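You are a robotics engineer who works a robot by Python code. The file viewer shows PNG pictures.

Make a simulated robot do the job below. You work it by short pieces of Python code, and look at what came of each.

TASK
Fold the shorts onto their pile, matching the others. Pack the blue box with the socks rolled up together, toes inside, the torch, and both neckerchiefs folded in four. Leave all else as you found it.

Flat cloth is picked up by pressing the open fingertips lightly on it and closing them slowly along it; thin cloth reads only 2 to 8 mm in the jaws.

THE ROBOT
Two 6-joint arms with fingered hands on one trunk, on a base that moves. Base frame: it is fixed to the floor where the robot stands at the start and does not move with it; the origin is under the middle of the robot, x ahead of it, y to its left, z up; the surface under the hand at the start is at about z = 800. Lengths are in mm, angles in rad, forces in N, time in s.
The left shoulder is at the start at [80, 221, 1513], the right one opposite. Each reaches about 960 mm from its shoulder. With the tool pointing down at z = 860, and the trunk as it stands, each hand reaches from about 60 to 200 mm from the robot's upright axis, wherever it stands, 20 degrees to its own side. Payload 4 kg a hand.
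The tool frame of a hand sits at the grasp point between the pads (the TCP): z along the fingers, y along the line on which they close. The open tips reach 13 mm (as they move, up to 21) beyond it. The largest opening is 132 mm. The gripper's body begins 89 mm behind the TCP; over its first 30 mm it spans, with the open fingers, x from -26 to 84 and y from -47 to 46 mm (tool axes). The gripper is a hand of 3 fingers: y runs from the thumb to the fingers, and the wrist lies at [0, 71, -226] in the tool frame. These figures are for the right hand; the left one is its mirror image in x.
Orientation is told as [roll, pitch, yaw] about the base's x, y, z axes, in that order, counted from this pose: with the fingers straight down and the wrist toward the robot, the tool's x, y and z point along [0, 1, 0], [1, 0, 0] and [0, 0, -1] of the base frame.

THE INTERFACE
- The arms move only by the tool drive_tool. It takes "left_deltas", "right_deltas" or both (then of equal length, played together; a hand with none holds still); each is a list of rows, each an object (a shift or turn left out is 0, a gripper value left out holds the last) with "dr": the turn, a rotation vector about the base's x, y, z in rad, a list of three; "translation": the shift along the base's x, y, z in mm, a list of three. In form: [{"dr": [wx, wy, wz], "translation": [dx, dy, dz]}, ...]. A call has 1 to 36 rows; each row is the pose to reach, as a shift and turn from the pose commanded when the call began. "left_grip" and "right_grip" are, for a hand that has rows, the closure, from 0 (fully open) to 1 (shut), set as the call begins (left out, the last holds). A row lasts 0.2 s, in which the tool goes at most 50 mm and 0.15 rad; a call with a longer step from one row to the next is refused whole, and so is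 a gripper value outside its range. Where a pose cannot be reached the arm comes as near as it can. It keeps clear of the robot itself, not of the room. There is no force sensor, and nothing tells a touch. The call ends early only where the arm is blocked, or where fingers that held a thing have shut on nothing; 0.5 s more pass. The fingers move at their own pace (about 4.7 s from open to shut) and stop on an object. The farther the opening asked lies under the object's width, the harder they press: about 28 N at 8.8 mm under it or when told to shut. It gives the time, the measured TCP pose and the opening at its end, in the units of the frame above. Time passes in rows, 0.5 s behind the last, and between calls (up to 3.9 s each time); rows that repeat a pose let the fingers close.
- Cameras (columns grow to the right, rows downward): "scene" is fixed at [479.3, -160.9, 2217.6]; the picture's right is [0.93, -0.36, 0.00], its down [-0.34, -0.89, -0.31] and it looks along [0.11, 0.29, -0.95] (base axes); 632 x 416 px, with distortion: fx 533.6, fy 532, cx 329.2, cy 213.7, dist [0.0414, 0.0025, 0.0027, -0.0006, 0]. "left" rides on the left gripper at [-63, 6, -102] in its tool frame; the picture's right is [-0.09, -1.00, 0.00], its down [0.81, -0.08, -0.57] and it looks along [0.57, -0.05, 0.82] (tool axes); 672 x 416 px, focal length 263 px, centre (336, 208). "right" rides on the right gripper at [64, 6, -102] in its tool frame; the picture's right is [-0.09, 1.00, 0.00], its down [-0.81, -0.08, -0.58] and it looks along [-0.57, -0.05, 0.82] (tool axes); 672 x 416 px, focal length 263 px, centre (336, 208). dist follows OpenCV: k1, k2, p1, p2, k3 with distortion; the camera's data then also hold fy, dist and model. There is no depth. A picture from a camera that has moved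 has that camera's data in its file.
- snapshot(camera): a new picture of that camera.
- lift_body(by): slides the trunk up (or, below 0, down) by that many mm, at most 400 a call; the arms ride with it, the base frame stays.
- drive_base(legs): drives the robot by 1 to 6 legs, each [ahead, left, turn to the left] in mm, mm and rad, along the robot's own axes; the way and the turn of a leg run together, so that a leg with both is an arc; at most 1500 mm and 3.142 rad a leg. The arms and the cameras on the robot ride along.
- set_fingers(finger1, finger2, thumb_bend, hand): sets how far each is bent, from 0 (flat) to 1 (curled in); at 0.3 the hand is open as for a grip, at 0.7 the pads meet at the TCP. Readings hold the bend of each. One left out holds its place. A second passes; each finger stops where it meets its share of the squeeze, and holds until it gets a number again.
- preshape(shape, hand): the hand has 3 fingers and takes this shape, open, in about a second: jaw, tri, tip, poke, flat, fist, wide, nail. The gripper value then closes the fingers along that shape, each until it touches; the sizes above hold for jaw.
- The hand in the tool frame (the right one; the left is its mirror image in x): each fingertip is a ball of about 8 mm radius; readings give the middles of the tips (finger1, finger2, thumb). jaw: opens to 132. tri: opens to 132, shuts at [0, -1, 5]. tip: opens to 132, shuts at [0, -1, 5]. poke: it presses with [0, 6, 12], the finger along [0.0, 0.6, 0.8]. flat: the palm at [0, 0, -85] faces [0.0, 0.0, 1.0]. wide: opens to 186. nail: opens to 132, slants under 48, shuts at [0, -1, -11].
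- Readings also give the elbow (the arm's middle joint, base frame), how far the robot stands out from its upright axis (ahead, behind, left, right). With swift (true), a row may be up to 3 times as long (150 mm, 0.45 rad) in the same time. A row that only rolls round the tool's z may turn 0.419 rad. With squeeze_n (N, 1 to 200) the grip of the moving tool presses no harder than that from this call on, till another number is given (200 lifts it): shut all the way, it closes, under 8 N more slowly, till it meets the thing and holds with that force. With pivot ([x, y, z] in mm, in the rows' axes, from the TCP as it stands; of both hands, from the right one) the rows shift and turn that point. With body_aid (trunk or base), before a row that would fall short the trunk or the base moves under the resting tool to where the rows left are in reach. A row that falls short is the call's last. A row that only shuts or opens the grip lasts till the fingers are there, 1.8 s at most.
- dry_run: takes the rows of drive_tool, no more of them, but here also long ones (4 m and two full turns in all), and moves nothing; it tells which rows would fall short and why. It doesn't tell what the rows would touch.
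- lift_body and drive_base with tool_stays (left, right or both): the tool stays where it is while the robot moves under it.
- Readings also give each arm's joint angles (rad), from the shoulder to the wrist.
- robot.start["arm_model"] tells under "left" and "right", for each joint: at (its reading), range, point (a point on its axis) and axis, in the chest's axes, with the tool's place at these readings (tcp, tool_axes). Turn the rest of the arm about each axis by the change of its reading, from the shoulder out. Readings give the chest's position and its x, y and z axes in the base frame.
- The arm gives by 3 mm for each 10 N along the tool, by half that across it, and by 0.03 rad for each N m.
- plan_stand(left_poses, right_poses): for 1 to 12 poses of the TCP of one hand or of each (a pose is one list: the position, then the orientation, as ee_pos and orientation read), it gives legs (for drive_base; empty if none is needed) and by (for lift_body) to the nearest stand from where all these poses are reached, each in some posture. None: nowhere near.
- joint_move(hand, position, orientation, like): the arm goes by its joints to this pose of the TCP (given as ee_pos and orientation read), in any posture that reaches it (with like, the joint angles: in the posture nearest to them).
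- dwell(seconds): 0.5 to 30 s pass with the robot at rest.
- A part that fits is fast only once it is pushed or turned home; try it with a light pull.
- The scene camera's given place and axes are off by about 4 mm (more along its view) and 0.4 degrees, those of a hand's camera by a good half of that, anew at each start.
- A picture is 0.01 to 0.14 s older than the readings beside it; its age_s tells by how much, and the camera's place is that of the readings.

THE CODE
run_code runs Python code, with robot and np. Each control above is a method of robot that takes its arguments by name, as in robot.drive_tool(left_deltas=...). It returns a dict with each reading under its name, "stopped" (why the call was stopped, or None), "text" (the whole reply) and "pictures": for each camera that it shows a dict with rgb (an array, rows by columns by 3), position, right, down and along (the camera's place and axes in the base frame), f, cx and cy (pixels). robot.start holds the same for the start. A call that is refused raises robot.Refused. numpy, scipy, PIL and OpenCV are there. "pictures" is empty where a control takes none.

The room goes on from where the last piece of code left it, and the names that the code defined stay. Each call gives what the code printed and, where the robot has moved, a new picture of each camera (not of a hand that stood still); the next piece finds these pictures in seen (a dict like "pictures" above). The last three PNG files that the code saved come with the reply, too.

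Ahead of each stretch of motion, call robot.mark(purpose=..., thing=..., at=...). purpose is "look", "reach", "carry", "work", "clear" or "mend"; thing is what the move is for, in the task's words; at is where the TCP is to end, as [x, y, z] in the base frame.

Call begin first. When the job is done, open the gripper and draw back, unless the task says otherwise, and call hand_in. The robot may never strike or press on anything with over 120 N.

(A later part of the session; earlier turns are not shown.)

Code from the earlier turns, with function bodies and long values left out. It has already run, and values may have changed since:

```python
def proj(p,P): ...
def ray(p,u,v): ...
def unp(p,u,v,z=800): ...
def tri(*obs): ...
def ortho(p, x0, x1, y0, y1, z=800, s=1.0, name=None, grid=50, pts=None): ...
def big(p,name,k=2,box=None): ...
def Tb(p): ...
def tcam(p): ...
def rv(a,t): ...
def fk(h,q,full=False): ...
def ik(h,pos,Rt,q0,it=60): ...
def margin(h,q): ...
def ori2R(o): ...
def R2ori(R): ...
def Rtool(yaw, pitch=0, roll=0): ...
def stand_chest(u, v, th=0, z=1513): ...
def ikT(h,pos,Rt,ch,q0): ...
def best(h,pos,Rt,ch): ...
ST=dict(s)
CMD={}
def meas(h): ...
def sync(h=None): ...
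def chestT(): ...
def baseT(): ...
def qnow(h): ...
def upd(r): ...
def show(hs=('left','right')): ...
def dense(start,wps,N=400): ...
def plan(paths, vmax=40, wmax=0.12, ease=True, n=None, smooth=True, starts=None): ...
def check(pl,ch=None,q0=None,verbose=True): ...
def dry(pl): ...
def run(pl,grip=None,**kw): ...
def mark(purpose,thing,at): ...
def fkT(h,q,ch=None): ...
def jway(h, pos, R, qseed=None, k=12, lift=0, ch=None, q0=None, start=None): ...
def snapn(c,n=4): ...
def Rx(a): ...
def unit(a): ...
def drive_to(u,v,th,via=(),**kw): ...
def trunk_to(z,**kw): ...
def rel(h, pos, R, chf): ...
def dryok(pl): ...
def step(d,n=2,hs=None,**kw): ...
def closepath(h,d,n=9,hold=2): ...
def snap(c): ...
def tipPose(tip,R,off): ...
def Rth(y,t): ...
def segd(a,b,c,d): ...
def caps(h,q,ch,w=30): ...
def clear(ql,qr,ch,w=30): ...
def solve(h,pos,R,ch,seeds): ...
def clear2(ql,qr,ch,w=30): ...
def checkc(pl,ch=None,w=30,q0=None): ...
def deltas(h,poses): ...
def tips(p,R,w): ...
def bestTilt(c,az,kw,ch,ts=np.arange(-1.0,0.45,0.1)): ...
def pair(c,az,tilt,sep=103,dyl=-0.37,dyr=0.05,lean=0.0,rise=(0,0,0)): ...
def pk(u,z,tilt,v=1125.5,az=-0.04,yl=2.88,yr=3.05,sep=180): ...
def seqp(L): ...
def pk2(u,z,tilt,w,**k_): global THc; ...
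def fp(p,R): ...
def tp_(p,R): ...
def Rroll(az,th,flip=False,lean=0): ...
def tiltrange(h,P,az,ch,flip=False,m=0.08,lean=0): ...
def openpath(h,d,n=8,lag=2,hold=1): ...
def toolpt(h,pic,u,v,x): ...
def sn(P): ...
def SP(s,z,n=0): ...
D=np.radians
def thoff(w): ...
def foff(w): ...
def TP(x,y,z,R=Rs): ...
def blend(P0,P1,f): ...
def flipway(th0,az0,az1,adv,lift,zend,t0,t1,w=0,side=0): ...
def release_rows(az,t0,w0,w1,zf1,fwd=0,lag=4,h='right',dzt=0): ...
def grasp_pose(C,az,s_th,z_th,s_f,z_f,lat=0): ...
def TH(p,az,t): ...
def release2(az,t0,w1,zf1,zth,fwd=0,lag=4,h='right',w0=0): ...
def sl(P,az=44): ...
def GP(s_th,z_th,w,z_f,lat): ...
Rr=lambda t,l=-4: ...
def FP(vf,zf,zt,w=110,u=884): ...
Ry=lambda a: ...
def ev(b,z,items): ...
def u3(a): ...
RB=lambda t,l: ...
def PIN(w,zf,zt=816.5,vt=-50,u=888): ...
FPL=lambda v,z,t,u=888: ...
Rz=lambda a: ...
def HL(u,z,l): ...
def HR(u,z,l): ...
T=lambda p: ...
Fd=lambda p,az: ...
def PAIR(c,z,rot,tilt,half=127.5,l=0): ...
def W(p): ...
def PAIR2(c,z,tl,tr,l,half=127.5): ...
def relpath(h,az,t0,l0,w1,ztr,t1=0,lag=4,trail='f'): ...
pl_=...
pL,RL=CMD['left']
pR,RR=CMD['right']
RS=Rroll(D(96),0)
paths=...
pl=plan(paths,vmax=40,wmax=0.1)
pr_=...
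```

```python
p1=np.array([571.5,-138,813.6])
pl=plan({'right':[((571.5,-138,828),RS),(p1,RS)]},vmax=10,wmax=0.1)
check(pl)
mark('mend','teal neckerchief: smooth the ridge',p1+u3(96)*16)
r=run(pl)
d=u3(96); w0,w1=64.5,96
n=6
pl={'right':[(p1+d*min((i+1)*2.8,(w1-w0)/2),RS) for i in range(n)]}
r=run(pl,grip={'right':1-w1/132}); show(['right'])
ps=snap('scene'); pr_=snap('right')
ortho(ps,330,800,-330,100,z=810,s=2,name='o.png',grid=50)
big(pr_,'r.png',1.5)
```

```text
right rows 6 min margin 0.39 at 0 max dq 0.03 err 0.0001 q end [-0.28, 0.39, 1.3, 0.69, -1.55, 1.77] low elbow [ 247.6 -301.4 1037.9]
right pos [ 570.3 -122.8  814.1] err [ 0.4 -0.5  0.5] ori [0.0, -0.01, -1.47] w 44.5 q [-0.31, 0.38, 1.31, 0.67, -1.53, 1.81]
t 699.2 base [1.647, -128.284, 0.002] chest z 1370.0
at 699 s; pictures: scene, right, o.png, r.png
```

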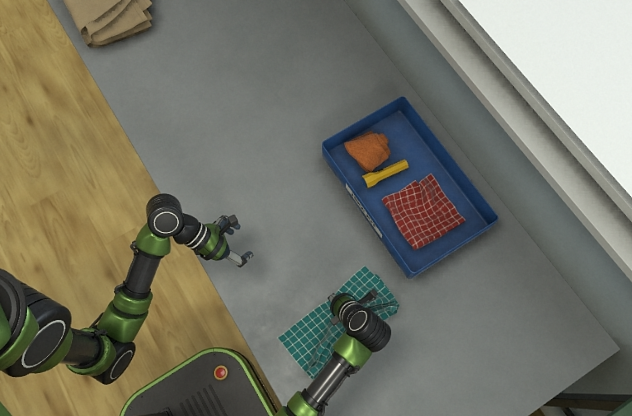

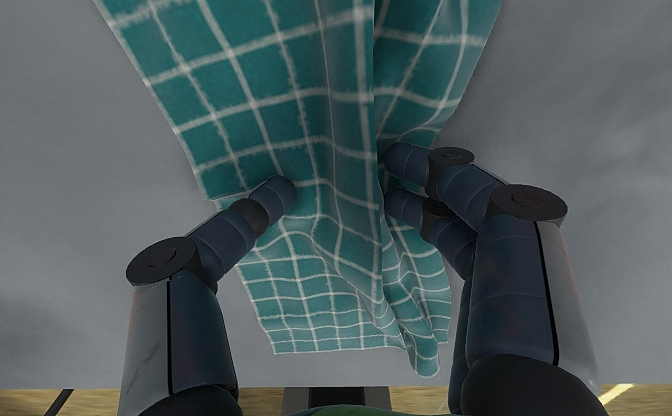

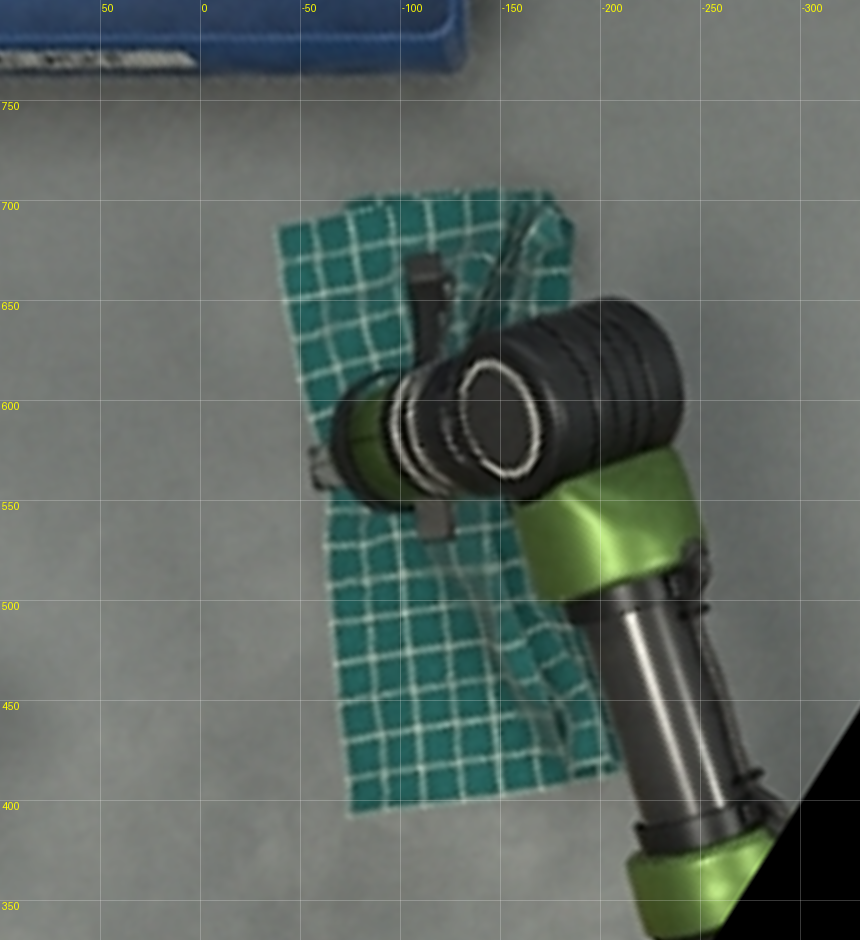

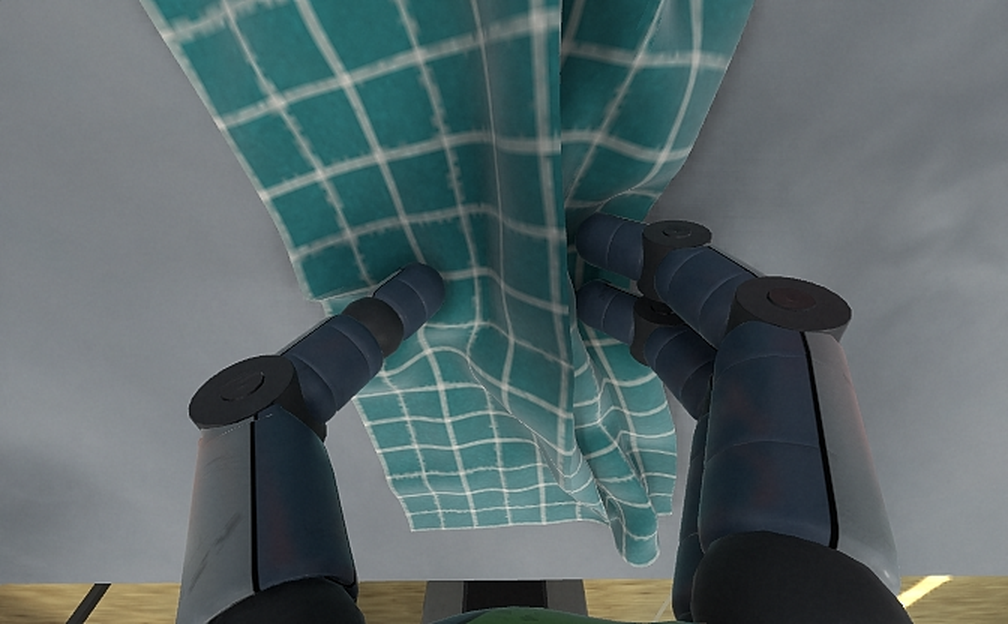

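```python
rr=robot.snapshot(camera='right'); print({k:rr[k] for k in rr if k.startswith('right_') or k=='t'})
pr_=rr['pictures']['right']; big(pr_,'r.png',1.5)
```

```text
{}
at 699 s; pictures: r.png
```

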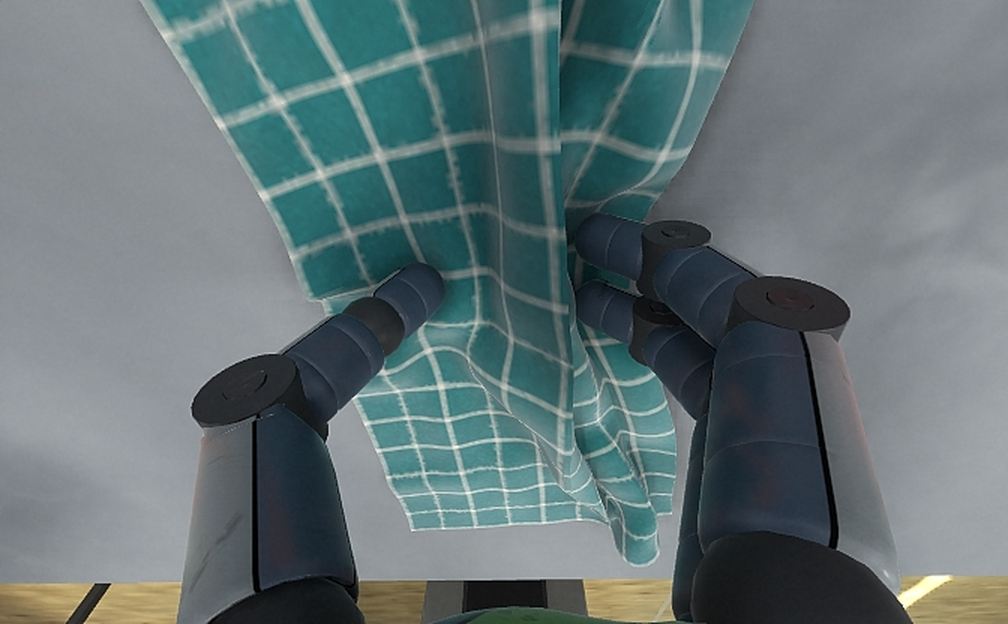

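```python
p,R=CMD['right']
zs=[814.0,814.4,814.7,814.9,815.0,815.1,815.2,815.3,815.4,815.4]
pl={'right':[(np.r_[p[:2],z],R) for z in zs]}
mark('mend','teal neckerchief: smooth the ridge',pl['right'][-1][0])
r=run(pl,grip={'right':1-96/132}); show(['right']); print(ST['right_fingertips'],ST['right_bend'])
ps=snap('scene'); pr_=snap('right')
ortho(ps,330,800,-330,100,z=810,s=2,name='o.png',grid=50)
big(pr_,'r.png',1.5)
```

```text
right pos [ 570.4 -122.4  815.1] err [ 0.5 -0.  -0.3] ori [0.0, -0.01, -1.47] w 41.5 q [-0.31, 0.39, 1.31, 0.67, -1.54, 1.81]
t 701.4 base [1.647, -128.284, 0.002] chest z 1370.0
[[11.5, 28.9, 5.3], [-12.0, 28.2, 4.7], [0.2, -29.9, 4.3]] [0.57, 0.58, 0.57]
at 701 s; pictures: scene, o.png, r.png
```

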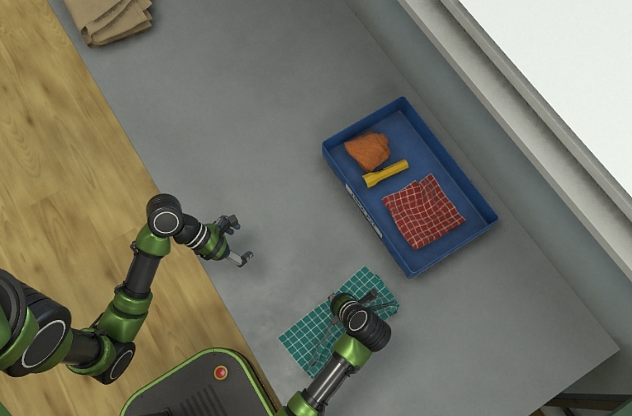

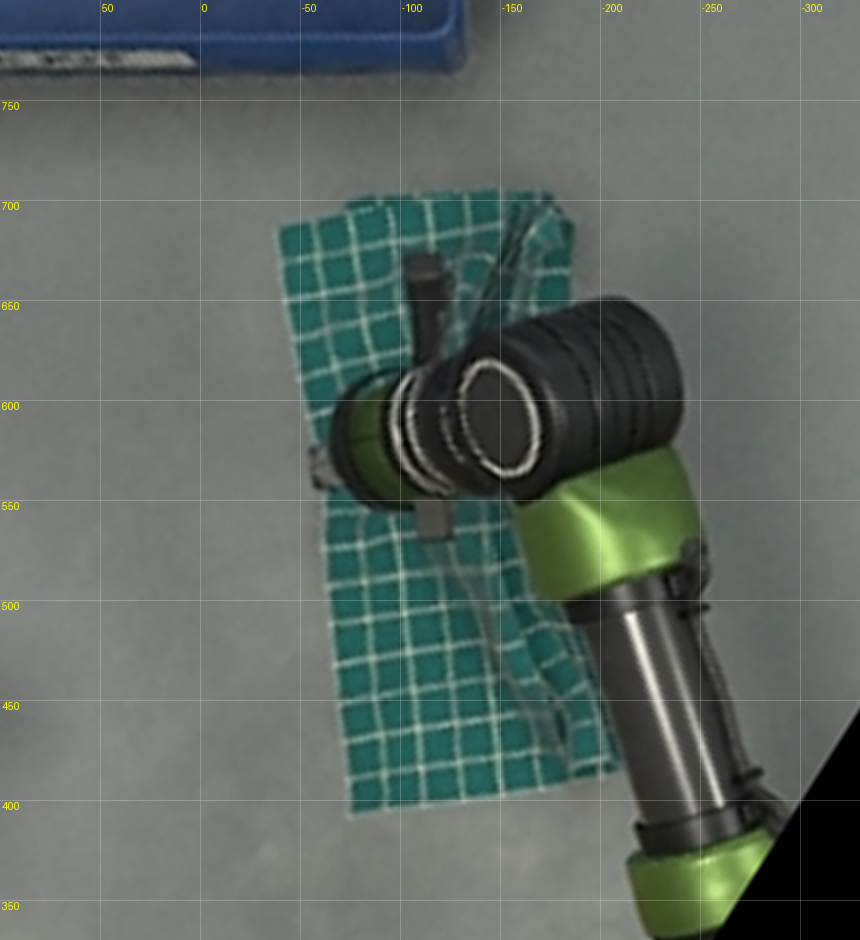

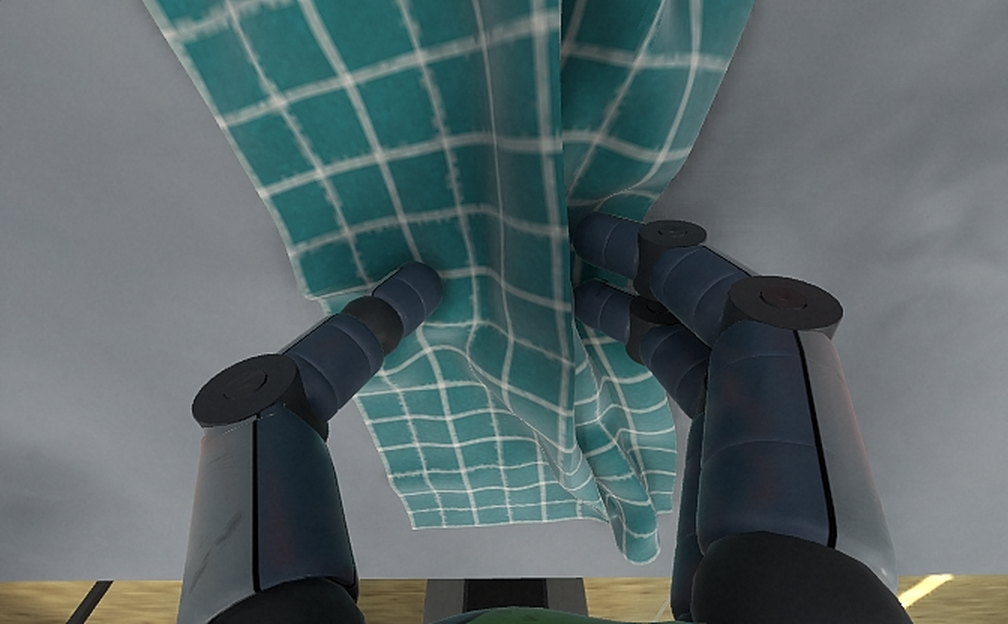

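```python
r=upd(robot.set_fingers(finger1=0.44,finger2=0.44,thumb_bend=0.40,hand='right')); print(r['text'][:200]); show(['right']); print(ST['right_fingertips'],ST['right_bend'])
ps=snap('scene'); pr_=snap('right')
ortho(ps,330,800,-330,100,z=810,s=2,name='o.png',grid=50)
big(pr_,'r.png',1.5)
```

```text
t: 702.4
left_ee_pos: [399.7, 244.8, 944.0]
left_orientation: [-0.487, 0.002, 1.768]
left_gripper_width: 59.9
left_shape: jaw
left_bend: [0.52, 0.52, 0.52]
left_fingertips: [[-11.3, 38.5, 4.7], [11.5,
right pos [ 570.4 -122.4  815. ] err [ 0.5 -0.  -0.4] ori [0.0, -0.01, -1.47] w 94.1 q [-0.31, 0.39, 1.31, 0.67, -1.54, 1.81]
t 702.4 base [1.647, -128.284, 0.002] chest z 1370.0
[[12.2, 49.8, 6.1], [-12.1, 50.5, 4.5], [-0.1, -57.9, 4.6]] [0.44, 0.44, 0.4]
at 702 s; pictures: scene, right, o.png, r.png
```

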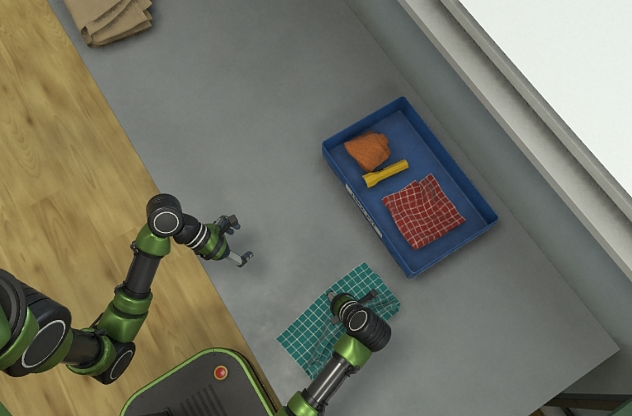

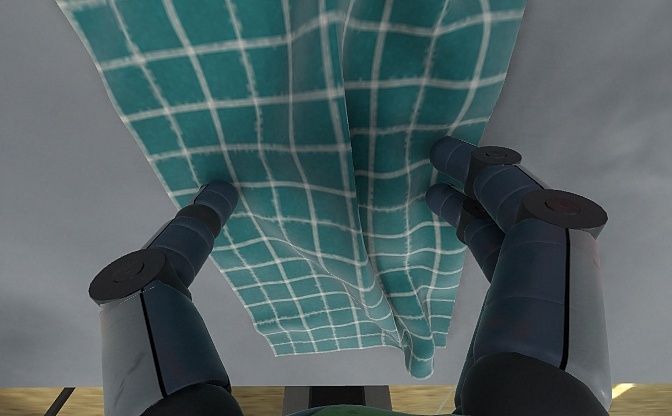

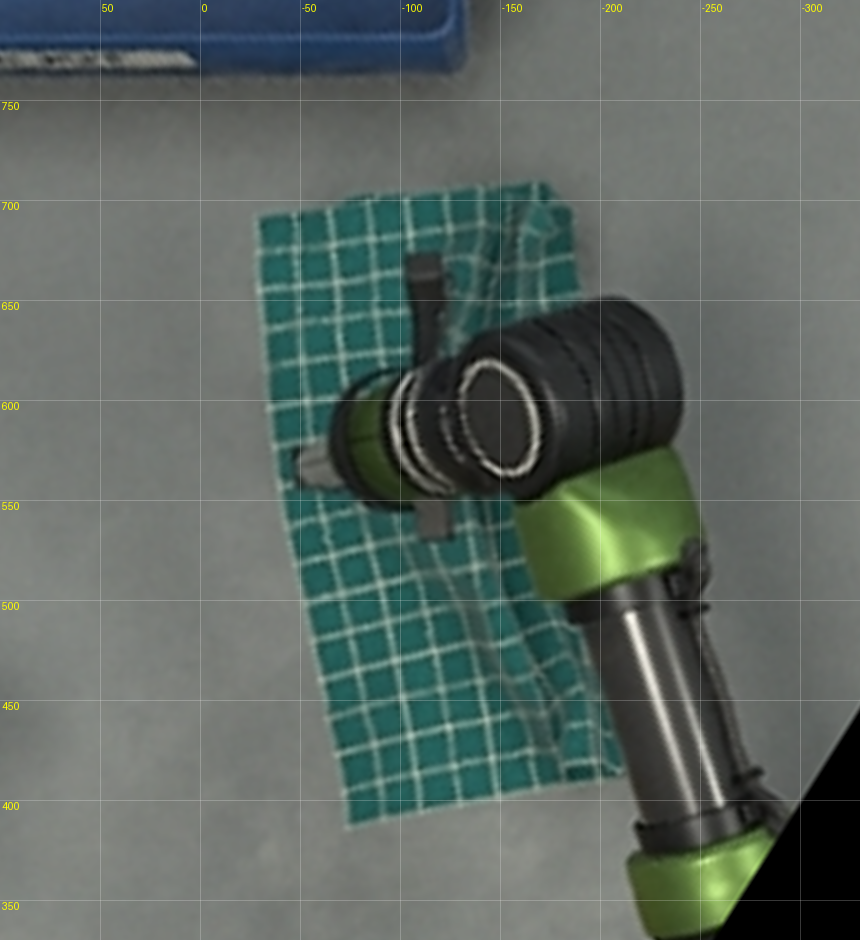

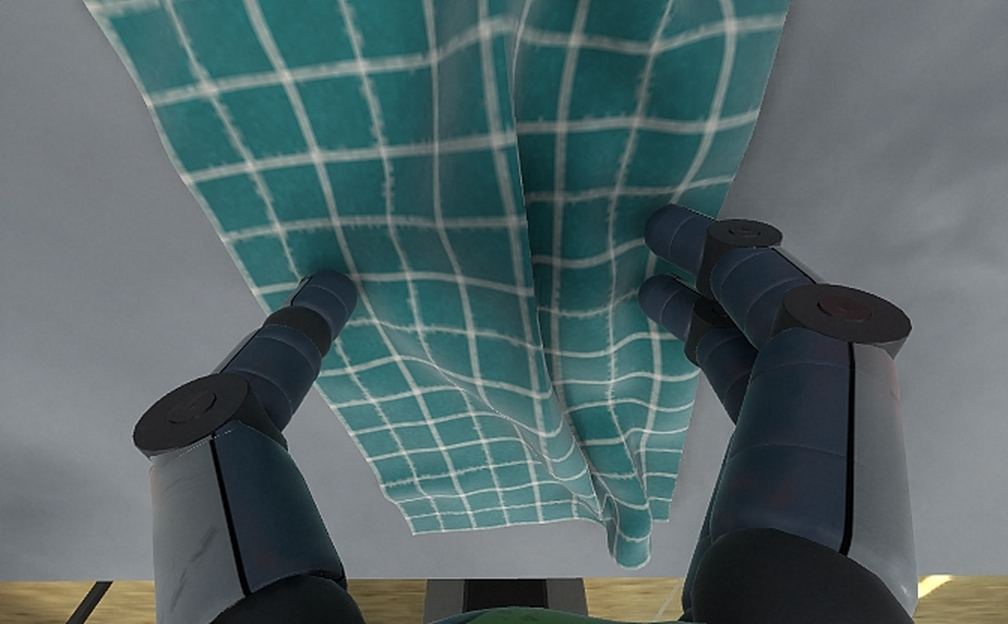

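```python
pl_=snap('left'); big(pl_,'l.png',4,(500,0,672,260))
ortho(pr_,380,680,-240,-10,z=806,s=3.5,name='o2.png',grid=20)
big(ps,'s.png',8,(270,255,410,390))
```

```text
at 702 s; pictures: l.png, o2.png, s.png
```

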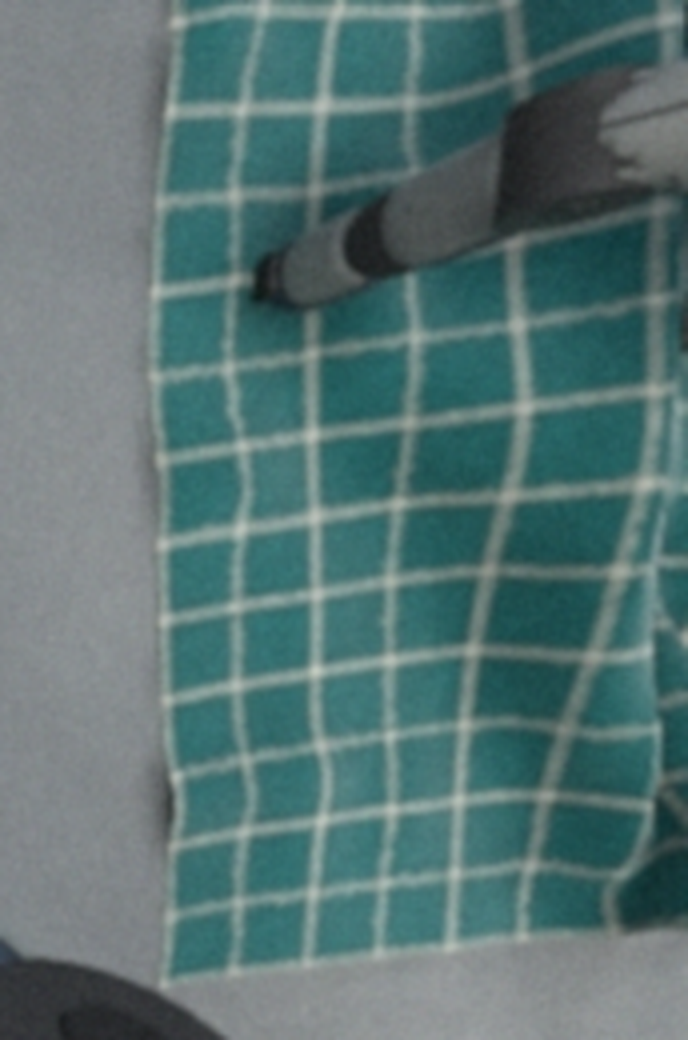

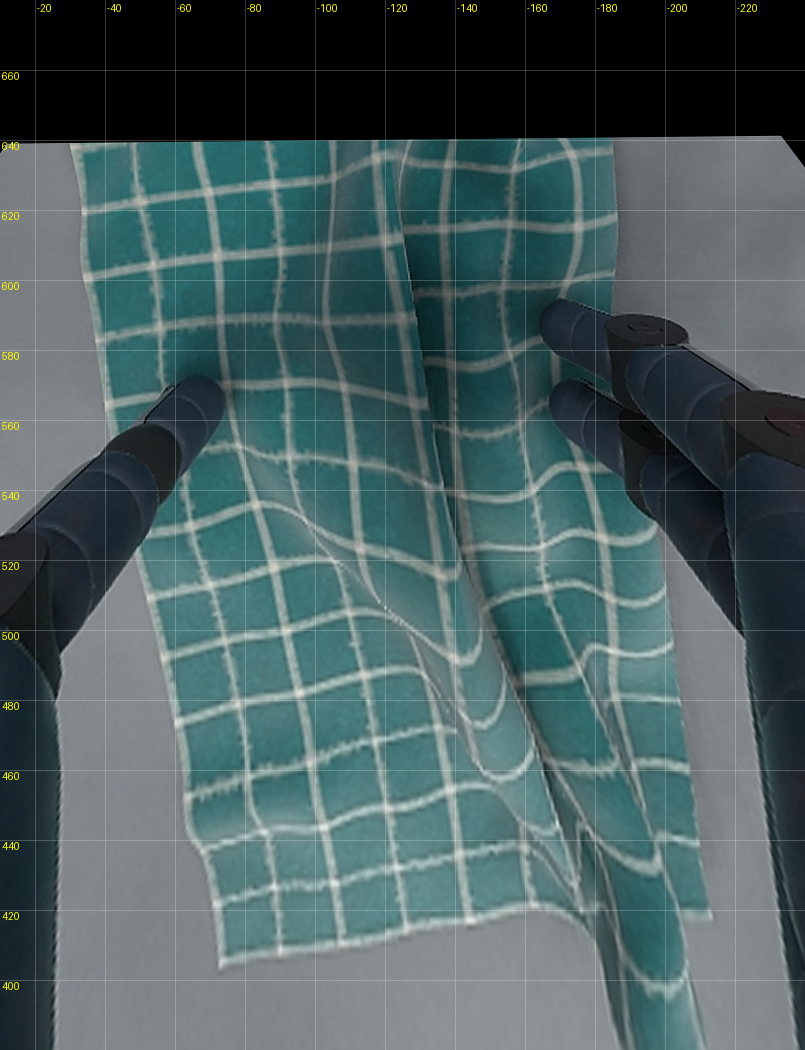

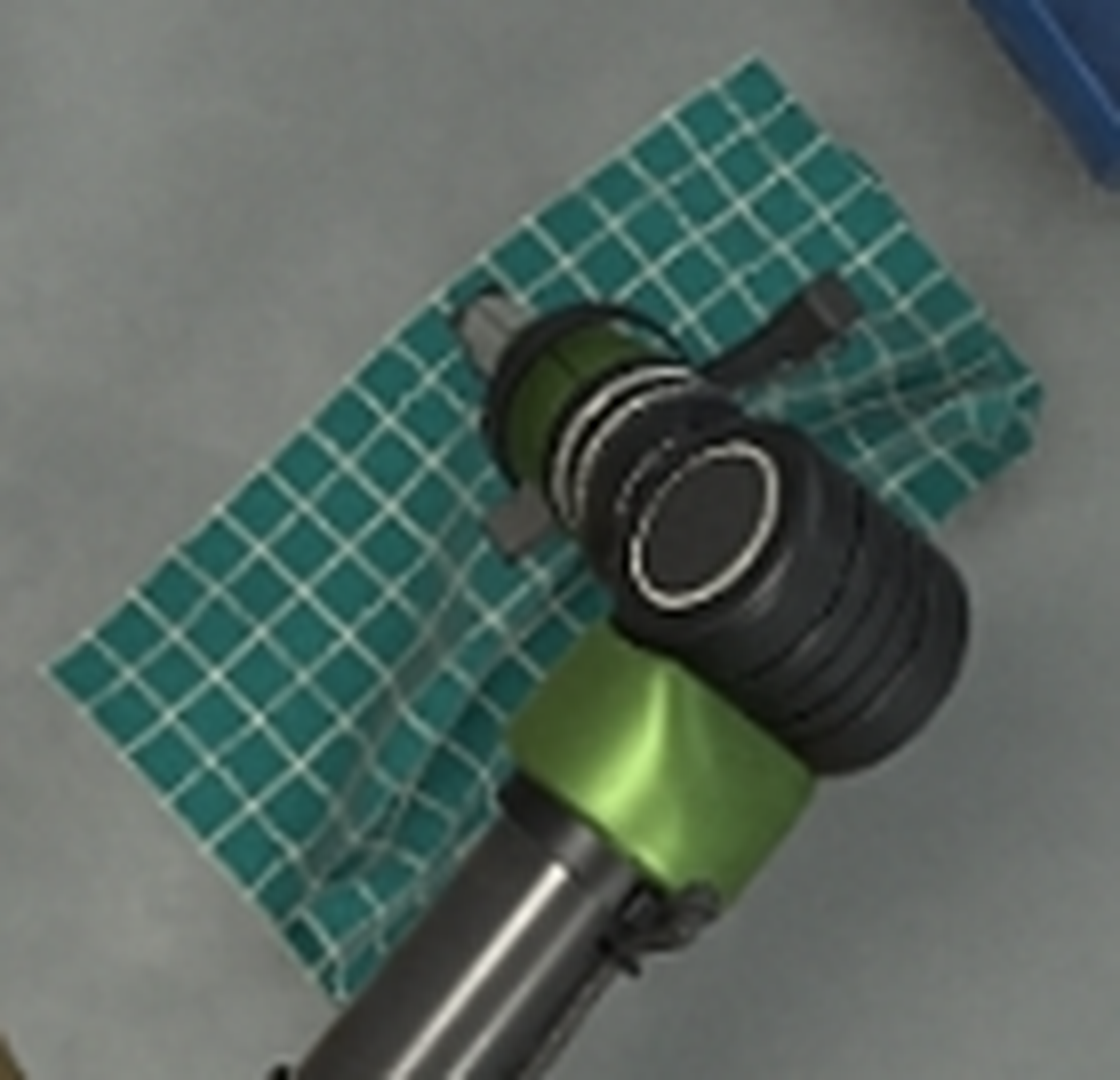

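```python
p,R=CMD['right']
r=run({'right':[(np.r_[p[:2],814.2],R)]})
r=upd(robot.set_fingers(thumb_bend=0.31,hand='right')); show(['right']); print(ST['right_fingertips'],ST['right_bend'])
ps=snap('scene'); pr_=snap('right')
ortho(ps,330,800,-330,100,z=810,s=2,name='o.png',grid=50)
big(pr_,'r.png',1.5); ortho(pr_,380,680,-240,-10,z=806,s=3.5,name='o2.png',grid=20)
```

```text
right pos [ 570.4 -122.4  814.5] err [ 0.5 -0.   0.3] ori [0.0, -0.01, -1.47] w 109.2 q [-0.31, 0.39, 1.31, 0.67, -1.54, 1.81]
t 703.8 base [1.647, -128.284, 0.002] chest z 1370.0
[[12.6, 49.2, 5.0], [-11.8, 50.7, 5.2], [0.3, -73.5, 4.1]] [0.44, 0.44, 0.31]
at 704 s; pictures: scene, right, o.png, r.png, o2.png
```

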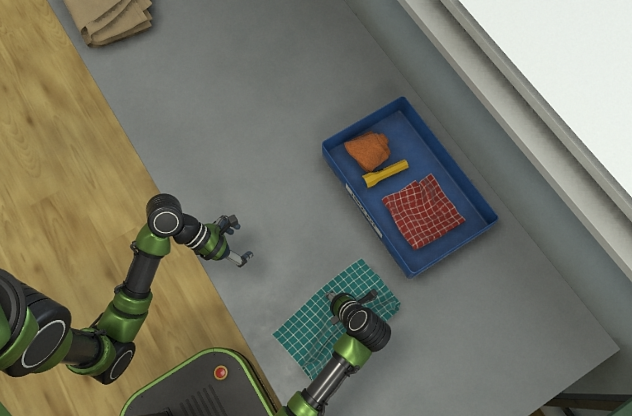

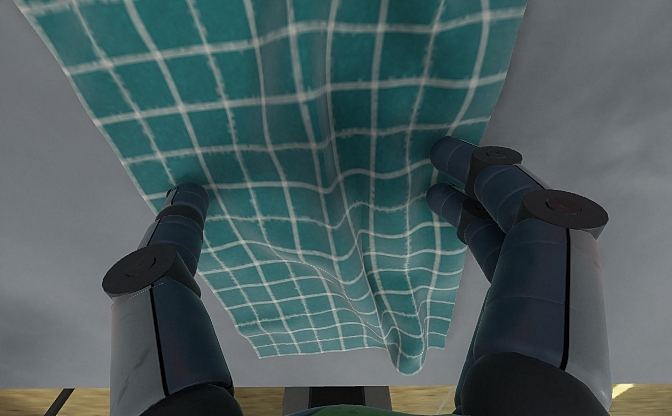

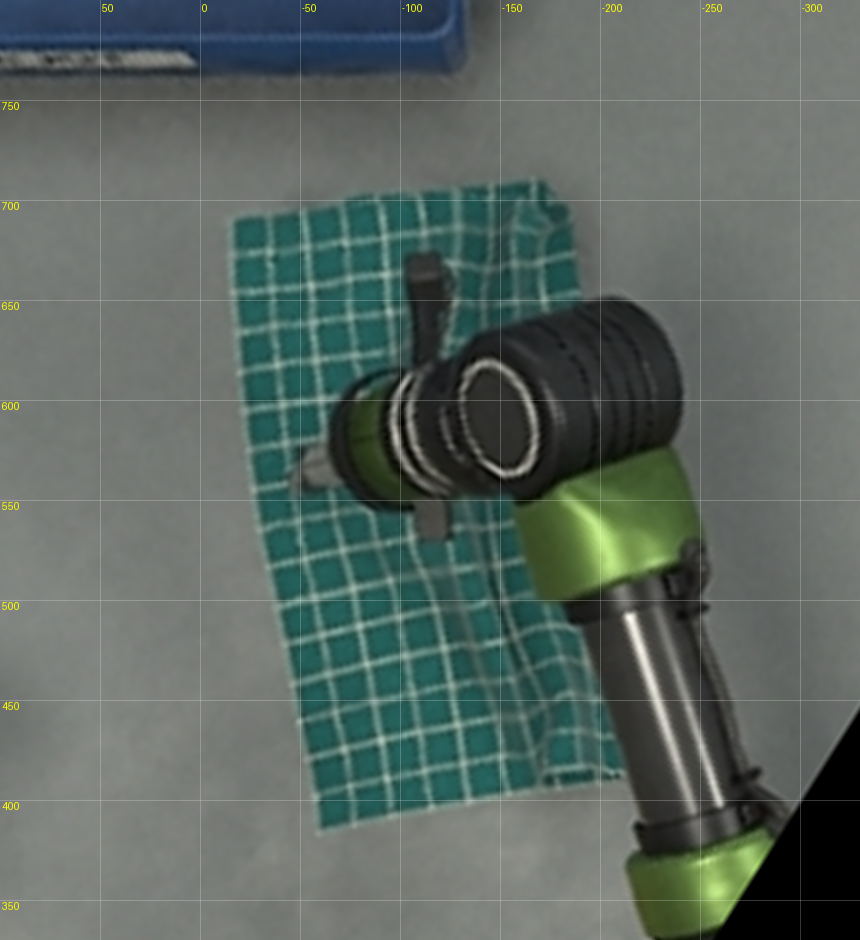

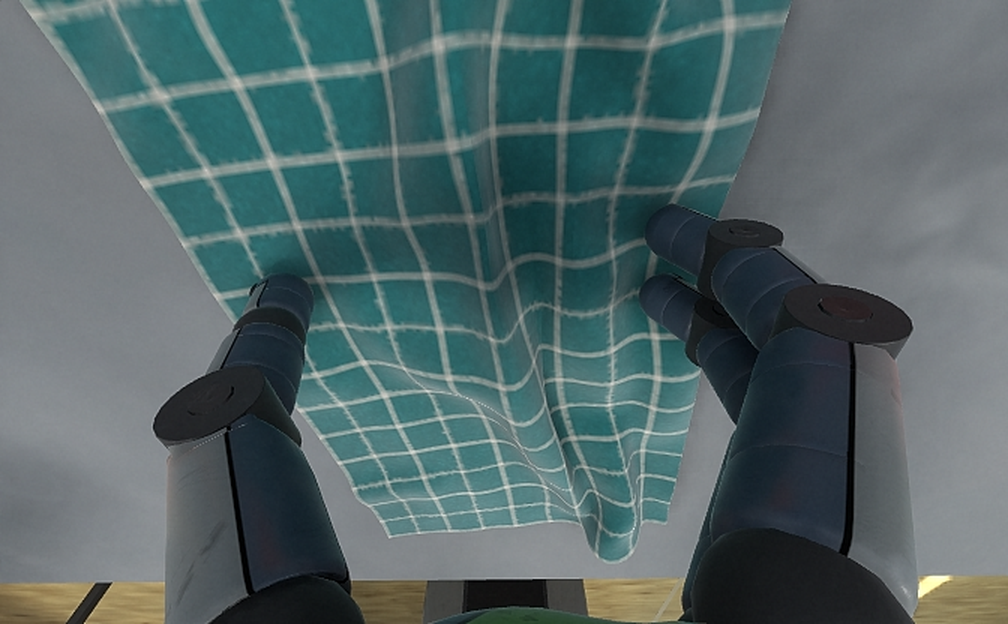

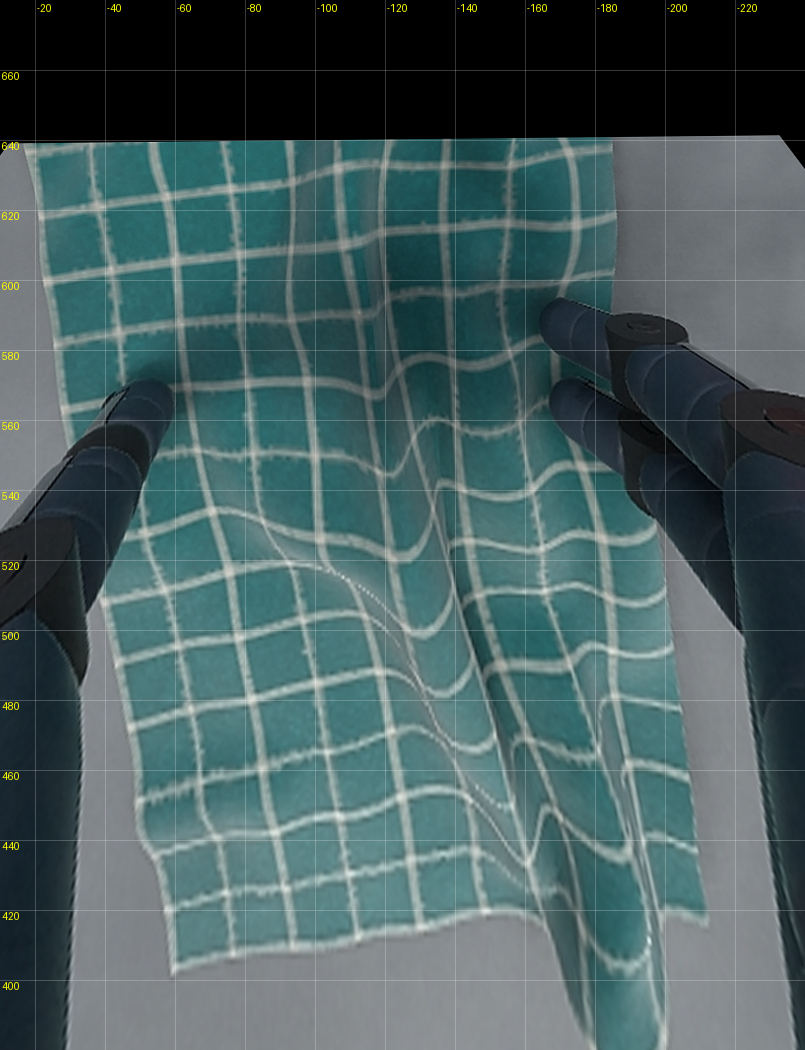

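```python
pL,RL=CMD['left']; pR,RR=CMD['right']
RLs=Rroll(D(-80),0); RRs=Rroll(D(96),0)
paths={'left':[((438,120,935),Rroll(D(-88),0,lean=D(23))),((430,20,905),Rroll(D(-84),0,lean=D(10))),((425,-65,868),RLs),((423,-85,845),RLs)],
       'right':[(pR+[2,2,28],RR),((610,-90,862),RRs),((655,-58,862),RRs),((665,-51,845),RRs)]}
pl=plan(paths,vmax=32,wmax=0.08)
check(pl); checkc(pl)
if dryok(pl):
    mark('mend','teal neckerchief: refold on its middle line',(665,-51,845))
    r=run(pl,grip={'right':1-44/132,'left':1-44/132}); show()
    ps=snap('scene'); pr_=snap('right'); pl_=snap('left')
    ortho(ps,330,800,-330,100,z=803,s=2,name='o.png',grid=50)
    ortho(pr_,520,740,-230,20,z=802.5,s=4,name='o2.png',grid=20)
    ortho(pl_,340,520,-230,20,z=802.5,s=4,name='o3.png',grid=20)
```

```text
left rows 11 min margin 0.09 at 0 max dq 0.11 err 0.0000 q end [-0.31, -0.06, 1.97, 0.6, -1.54, 2.15] low elbow [ 74.8  92.8 993.4]
right rows 11 min margin 0.41 at 2 max dq 0.12 err 0.0001 q end [-0.37, 0.83, 0.63, 0.7, -1.32, 1.7] low elbow [ 249.1 -295.3 1039.9]
clear (87, 'wrist', 'fore', 10)
left pos [422.6 -85.2 844.5] err [-0.4 -0.2 -0.5] ori [0.0, 0.0, 1.75] w 43.9 q [-0.32, -0.08, 1.99, 0.6, -1.53, 2.16]
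right pos [665.9 -50.9 844.7] err [ 0.9  0.1 -0.3] ori [0.0, -0.0, -1.47] w 43.6 q [-0.37, 0.8, 0.7, 0.68, -1.34, 1.73]
t 706.7 base [1.647, -128.284, 0.002] chest z 1370.0
at 707 s; pictures: scene, right, left, o.png, o2.png, o3.png
```

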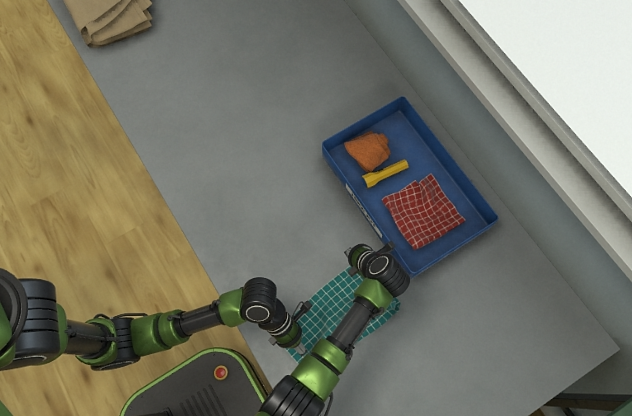

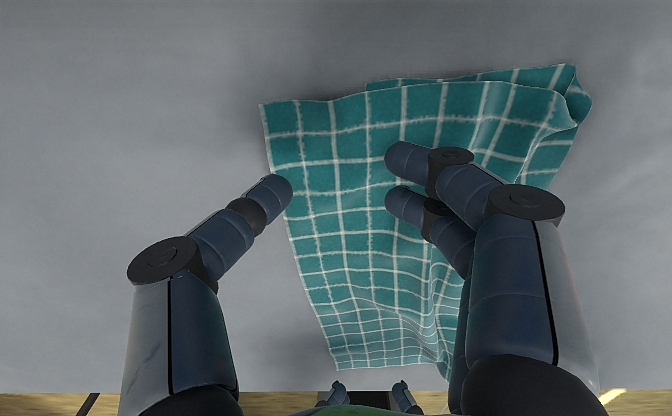

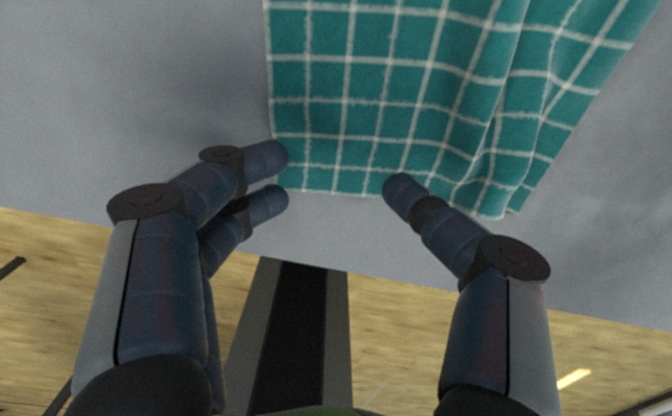

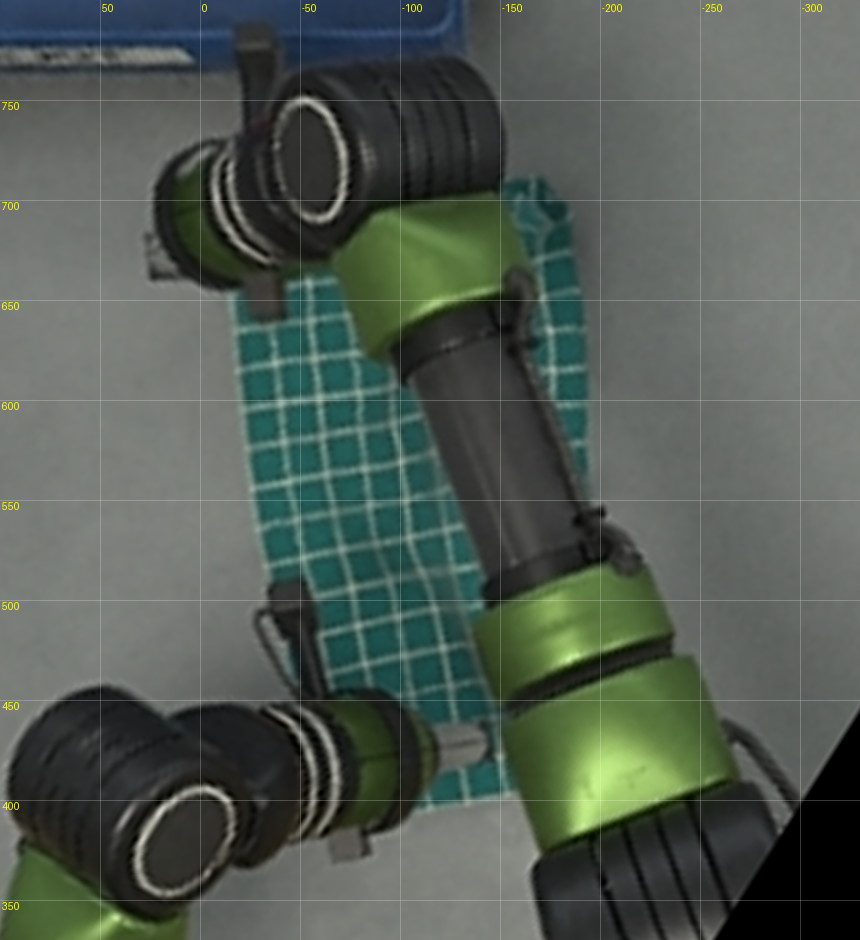

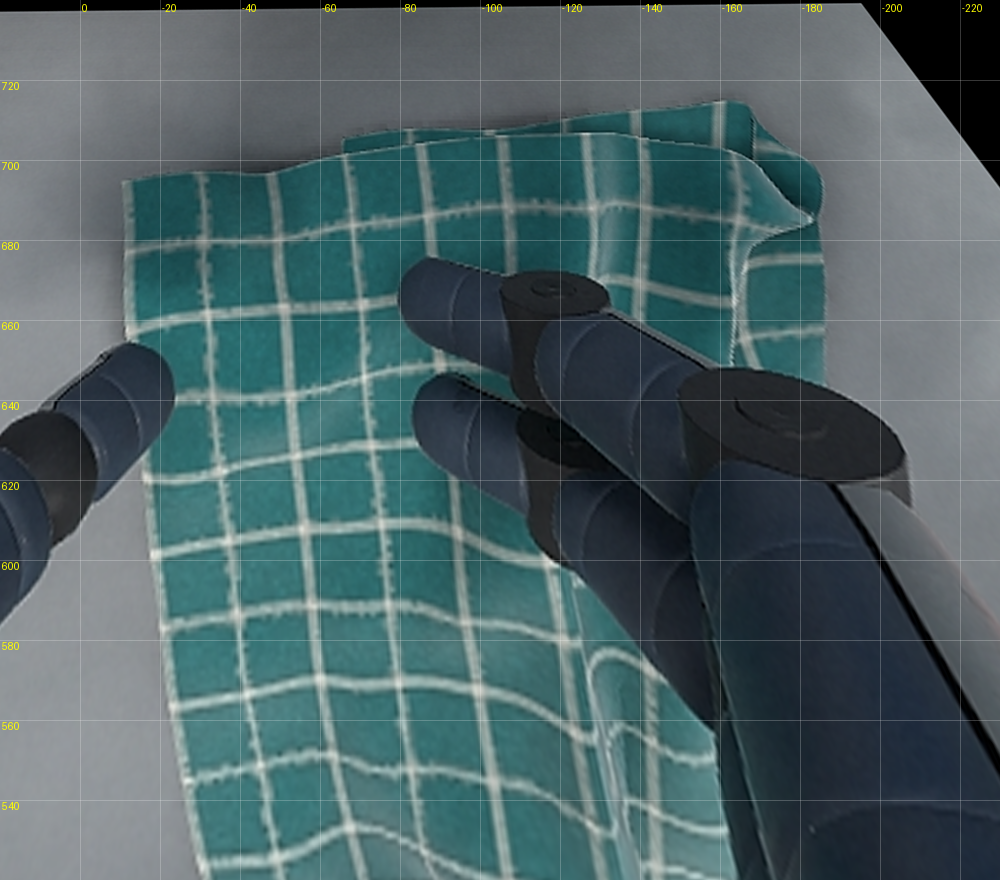

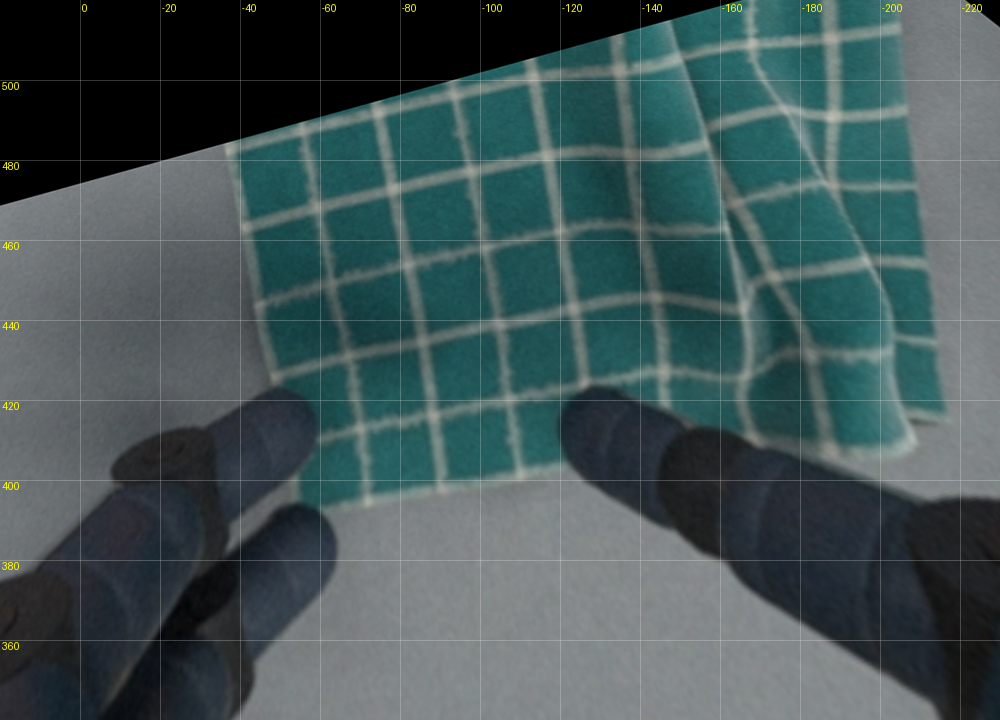

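```python
RLs=Rroll(D(-80),0); RRs=Rroll(D(94.5),D(1.5))
pl=plan({'left':[((426,-80,826),RLs),((426.5,-79,812.7),RLs)],'right':[((665.5,-46,826),RRs),((665.5,-45,812.5),RRs)]},vmax=10,wmax=0.08)
check(pl); checkc(pl)
mark('mend','teal neckerchief: pinch the top corners',(667,-67,812.5))
r=run(pl); show()
pl={'left':closepath('left',u3(-80)*22,8,3),'right':closepath('right',-u3(94.5)*22,8,3)}
r=run(pl,grip={'left':1,'right':1}); show()
ps=snap('scene'); pr_=snap('right'); pl_=snap('left')
ortho(ps,330,800,-330,100,z=803,s=2,name='o.png',grid=50)
big(pl_,'l.png',1.5); big(pr_,'r.png',1.5)
```

```text
left rows 5 min margin 0.47 at 0 max dq 0.03 err 0.0001 q end [-0.29, -0.07, 1.89, 0.61, -1.47, 2.08] low elbow [ 87.7  89.4 993.5]
right rows 5 min margin 0.27 at 4 max dq 0.10 err 0.0002 q end [-0.39, 0.95, 0.3, 0.72, -1.13, 1.6] low elbow [ 359.7 -240.  1146.2]
clear (88, 'wrist', 'fore', 0)
left pos [426.8 -79.2 814.9] err [ 0.3 -0.2  2.2] ori [-0.0, 0.0, 1.75] w 44.1 q [-0.3, -0.08, 1.9, 0.61, -1.47, 2.09]
right pos [667.  -43.6 814.8] err [1.5 1.4 2.3] ori [0.0, -0.03, -1.49] w 43.7 q [-0.39, 0.9, 0.42, 0.7, -1.18, 1.65]
t 708.3 base [1.647, -128.284, 0.002] chest z 1370.2
left pos [ 431.1 -101.6  815.2] err [ 0.8 -0.9  2.5] ori [-0.0, 0.0, 1.75] w 0.0 q [-0.35, -0.05, 1.87, 0.6, -1.44, 2.14]
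right pos [668.7 -66.2 815.2] err [1.5 0.8 2.7] ori [-0.0, -0.03, -1.49] w 0.0 q [-0.36, 0.83, 0.55, 0.68, -1.25, 1.67]
t 711.1 base [1.647, -128.284, 0.002] chest z 1370.0
at 711 s; pictures: scene, right, left, o.png, l.png, r.png
```

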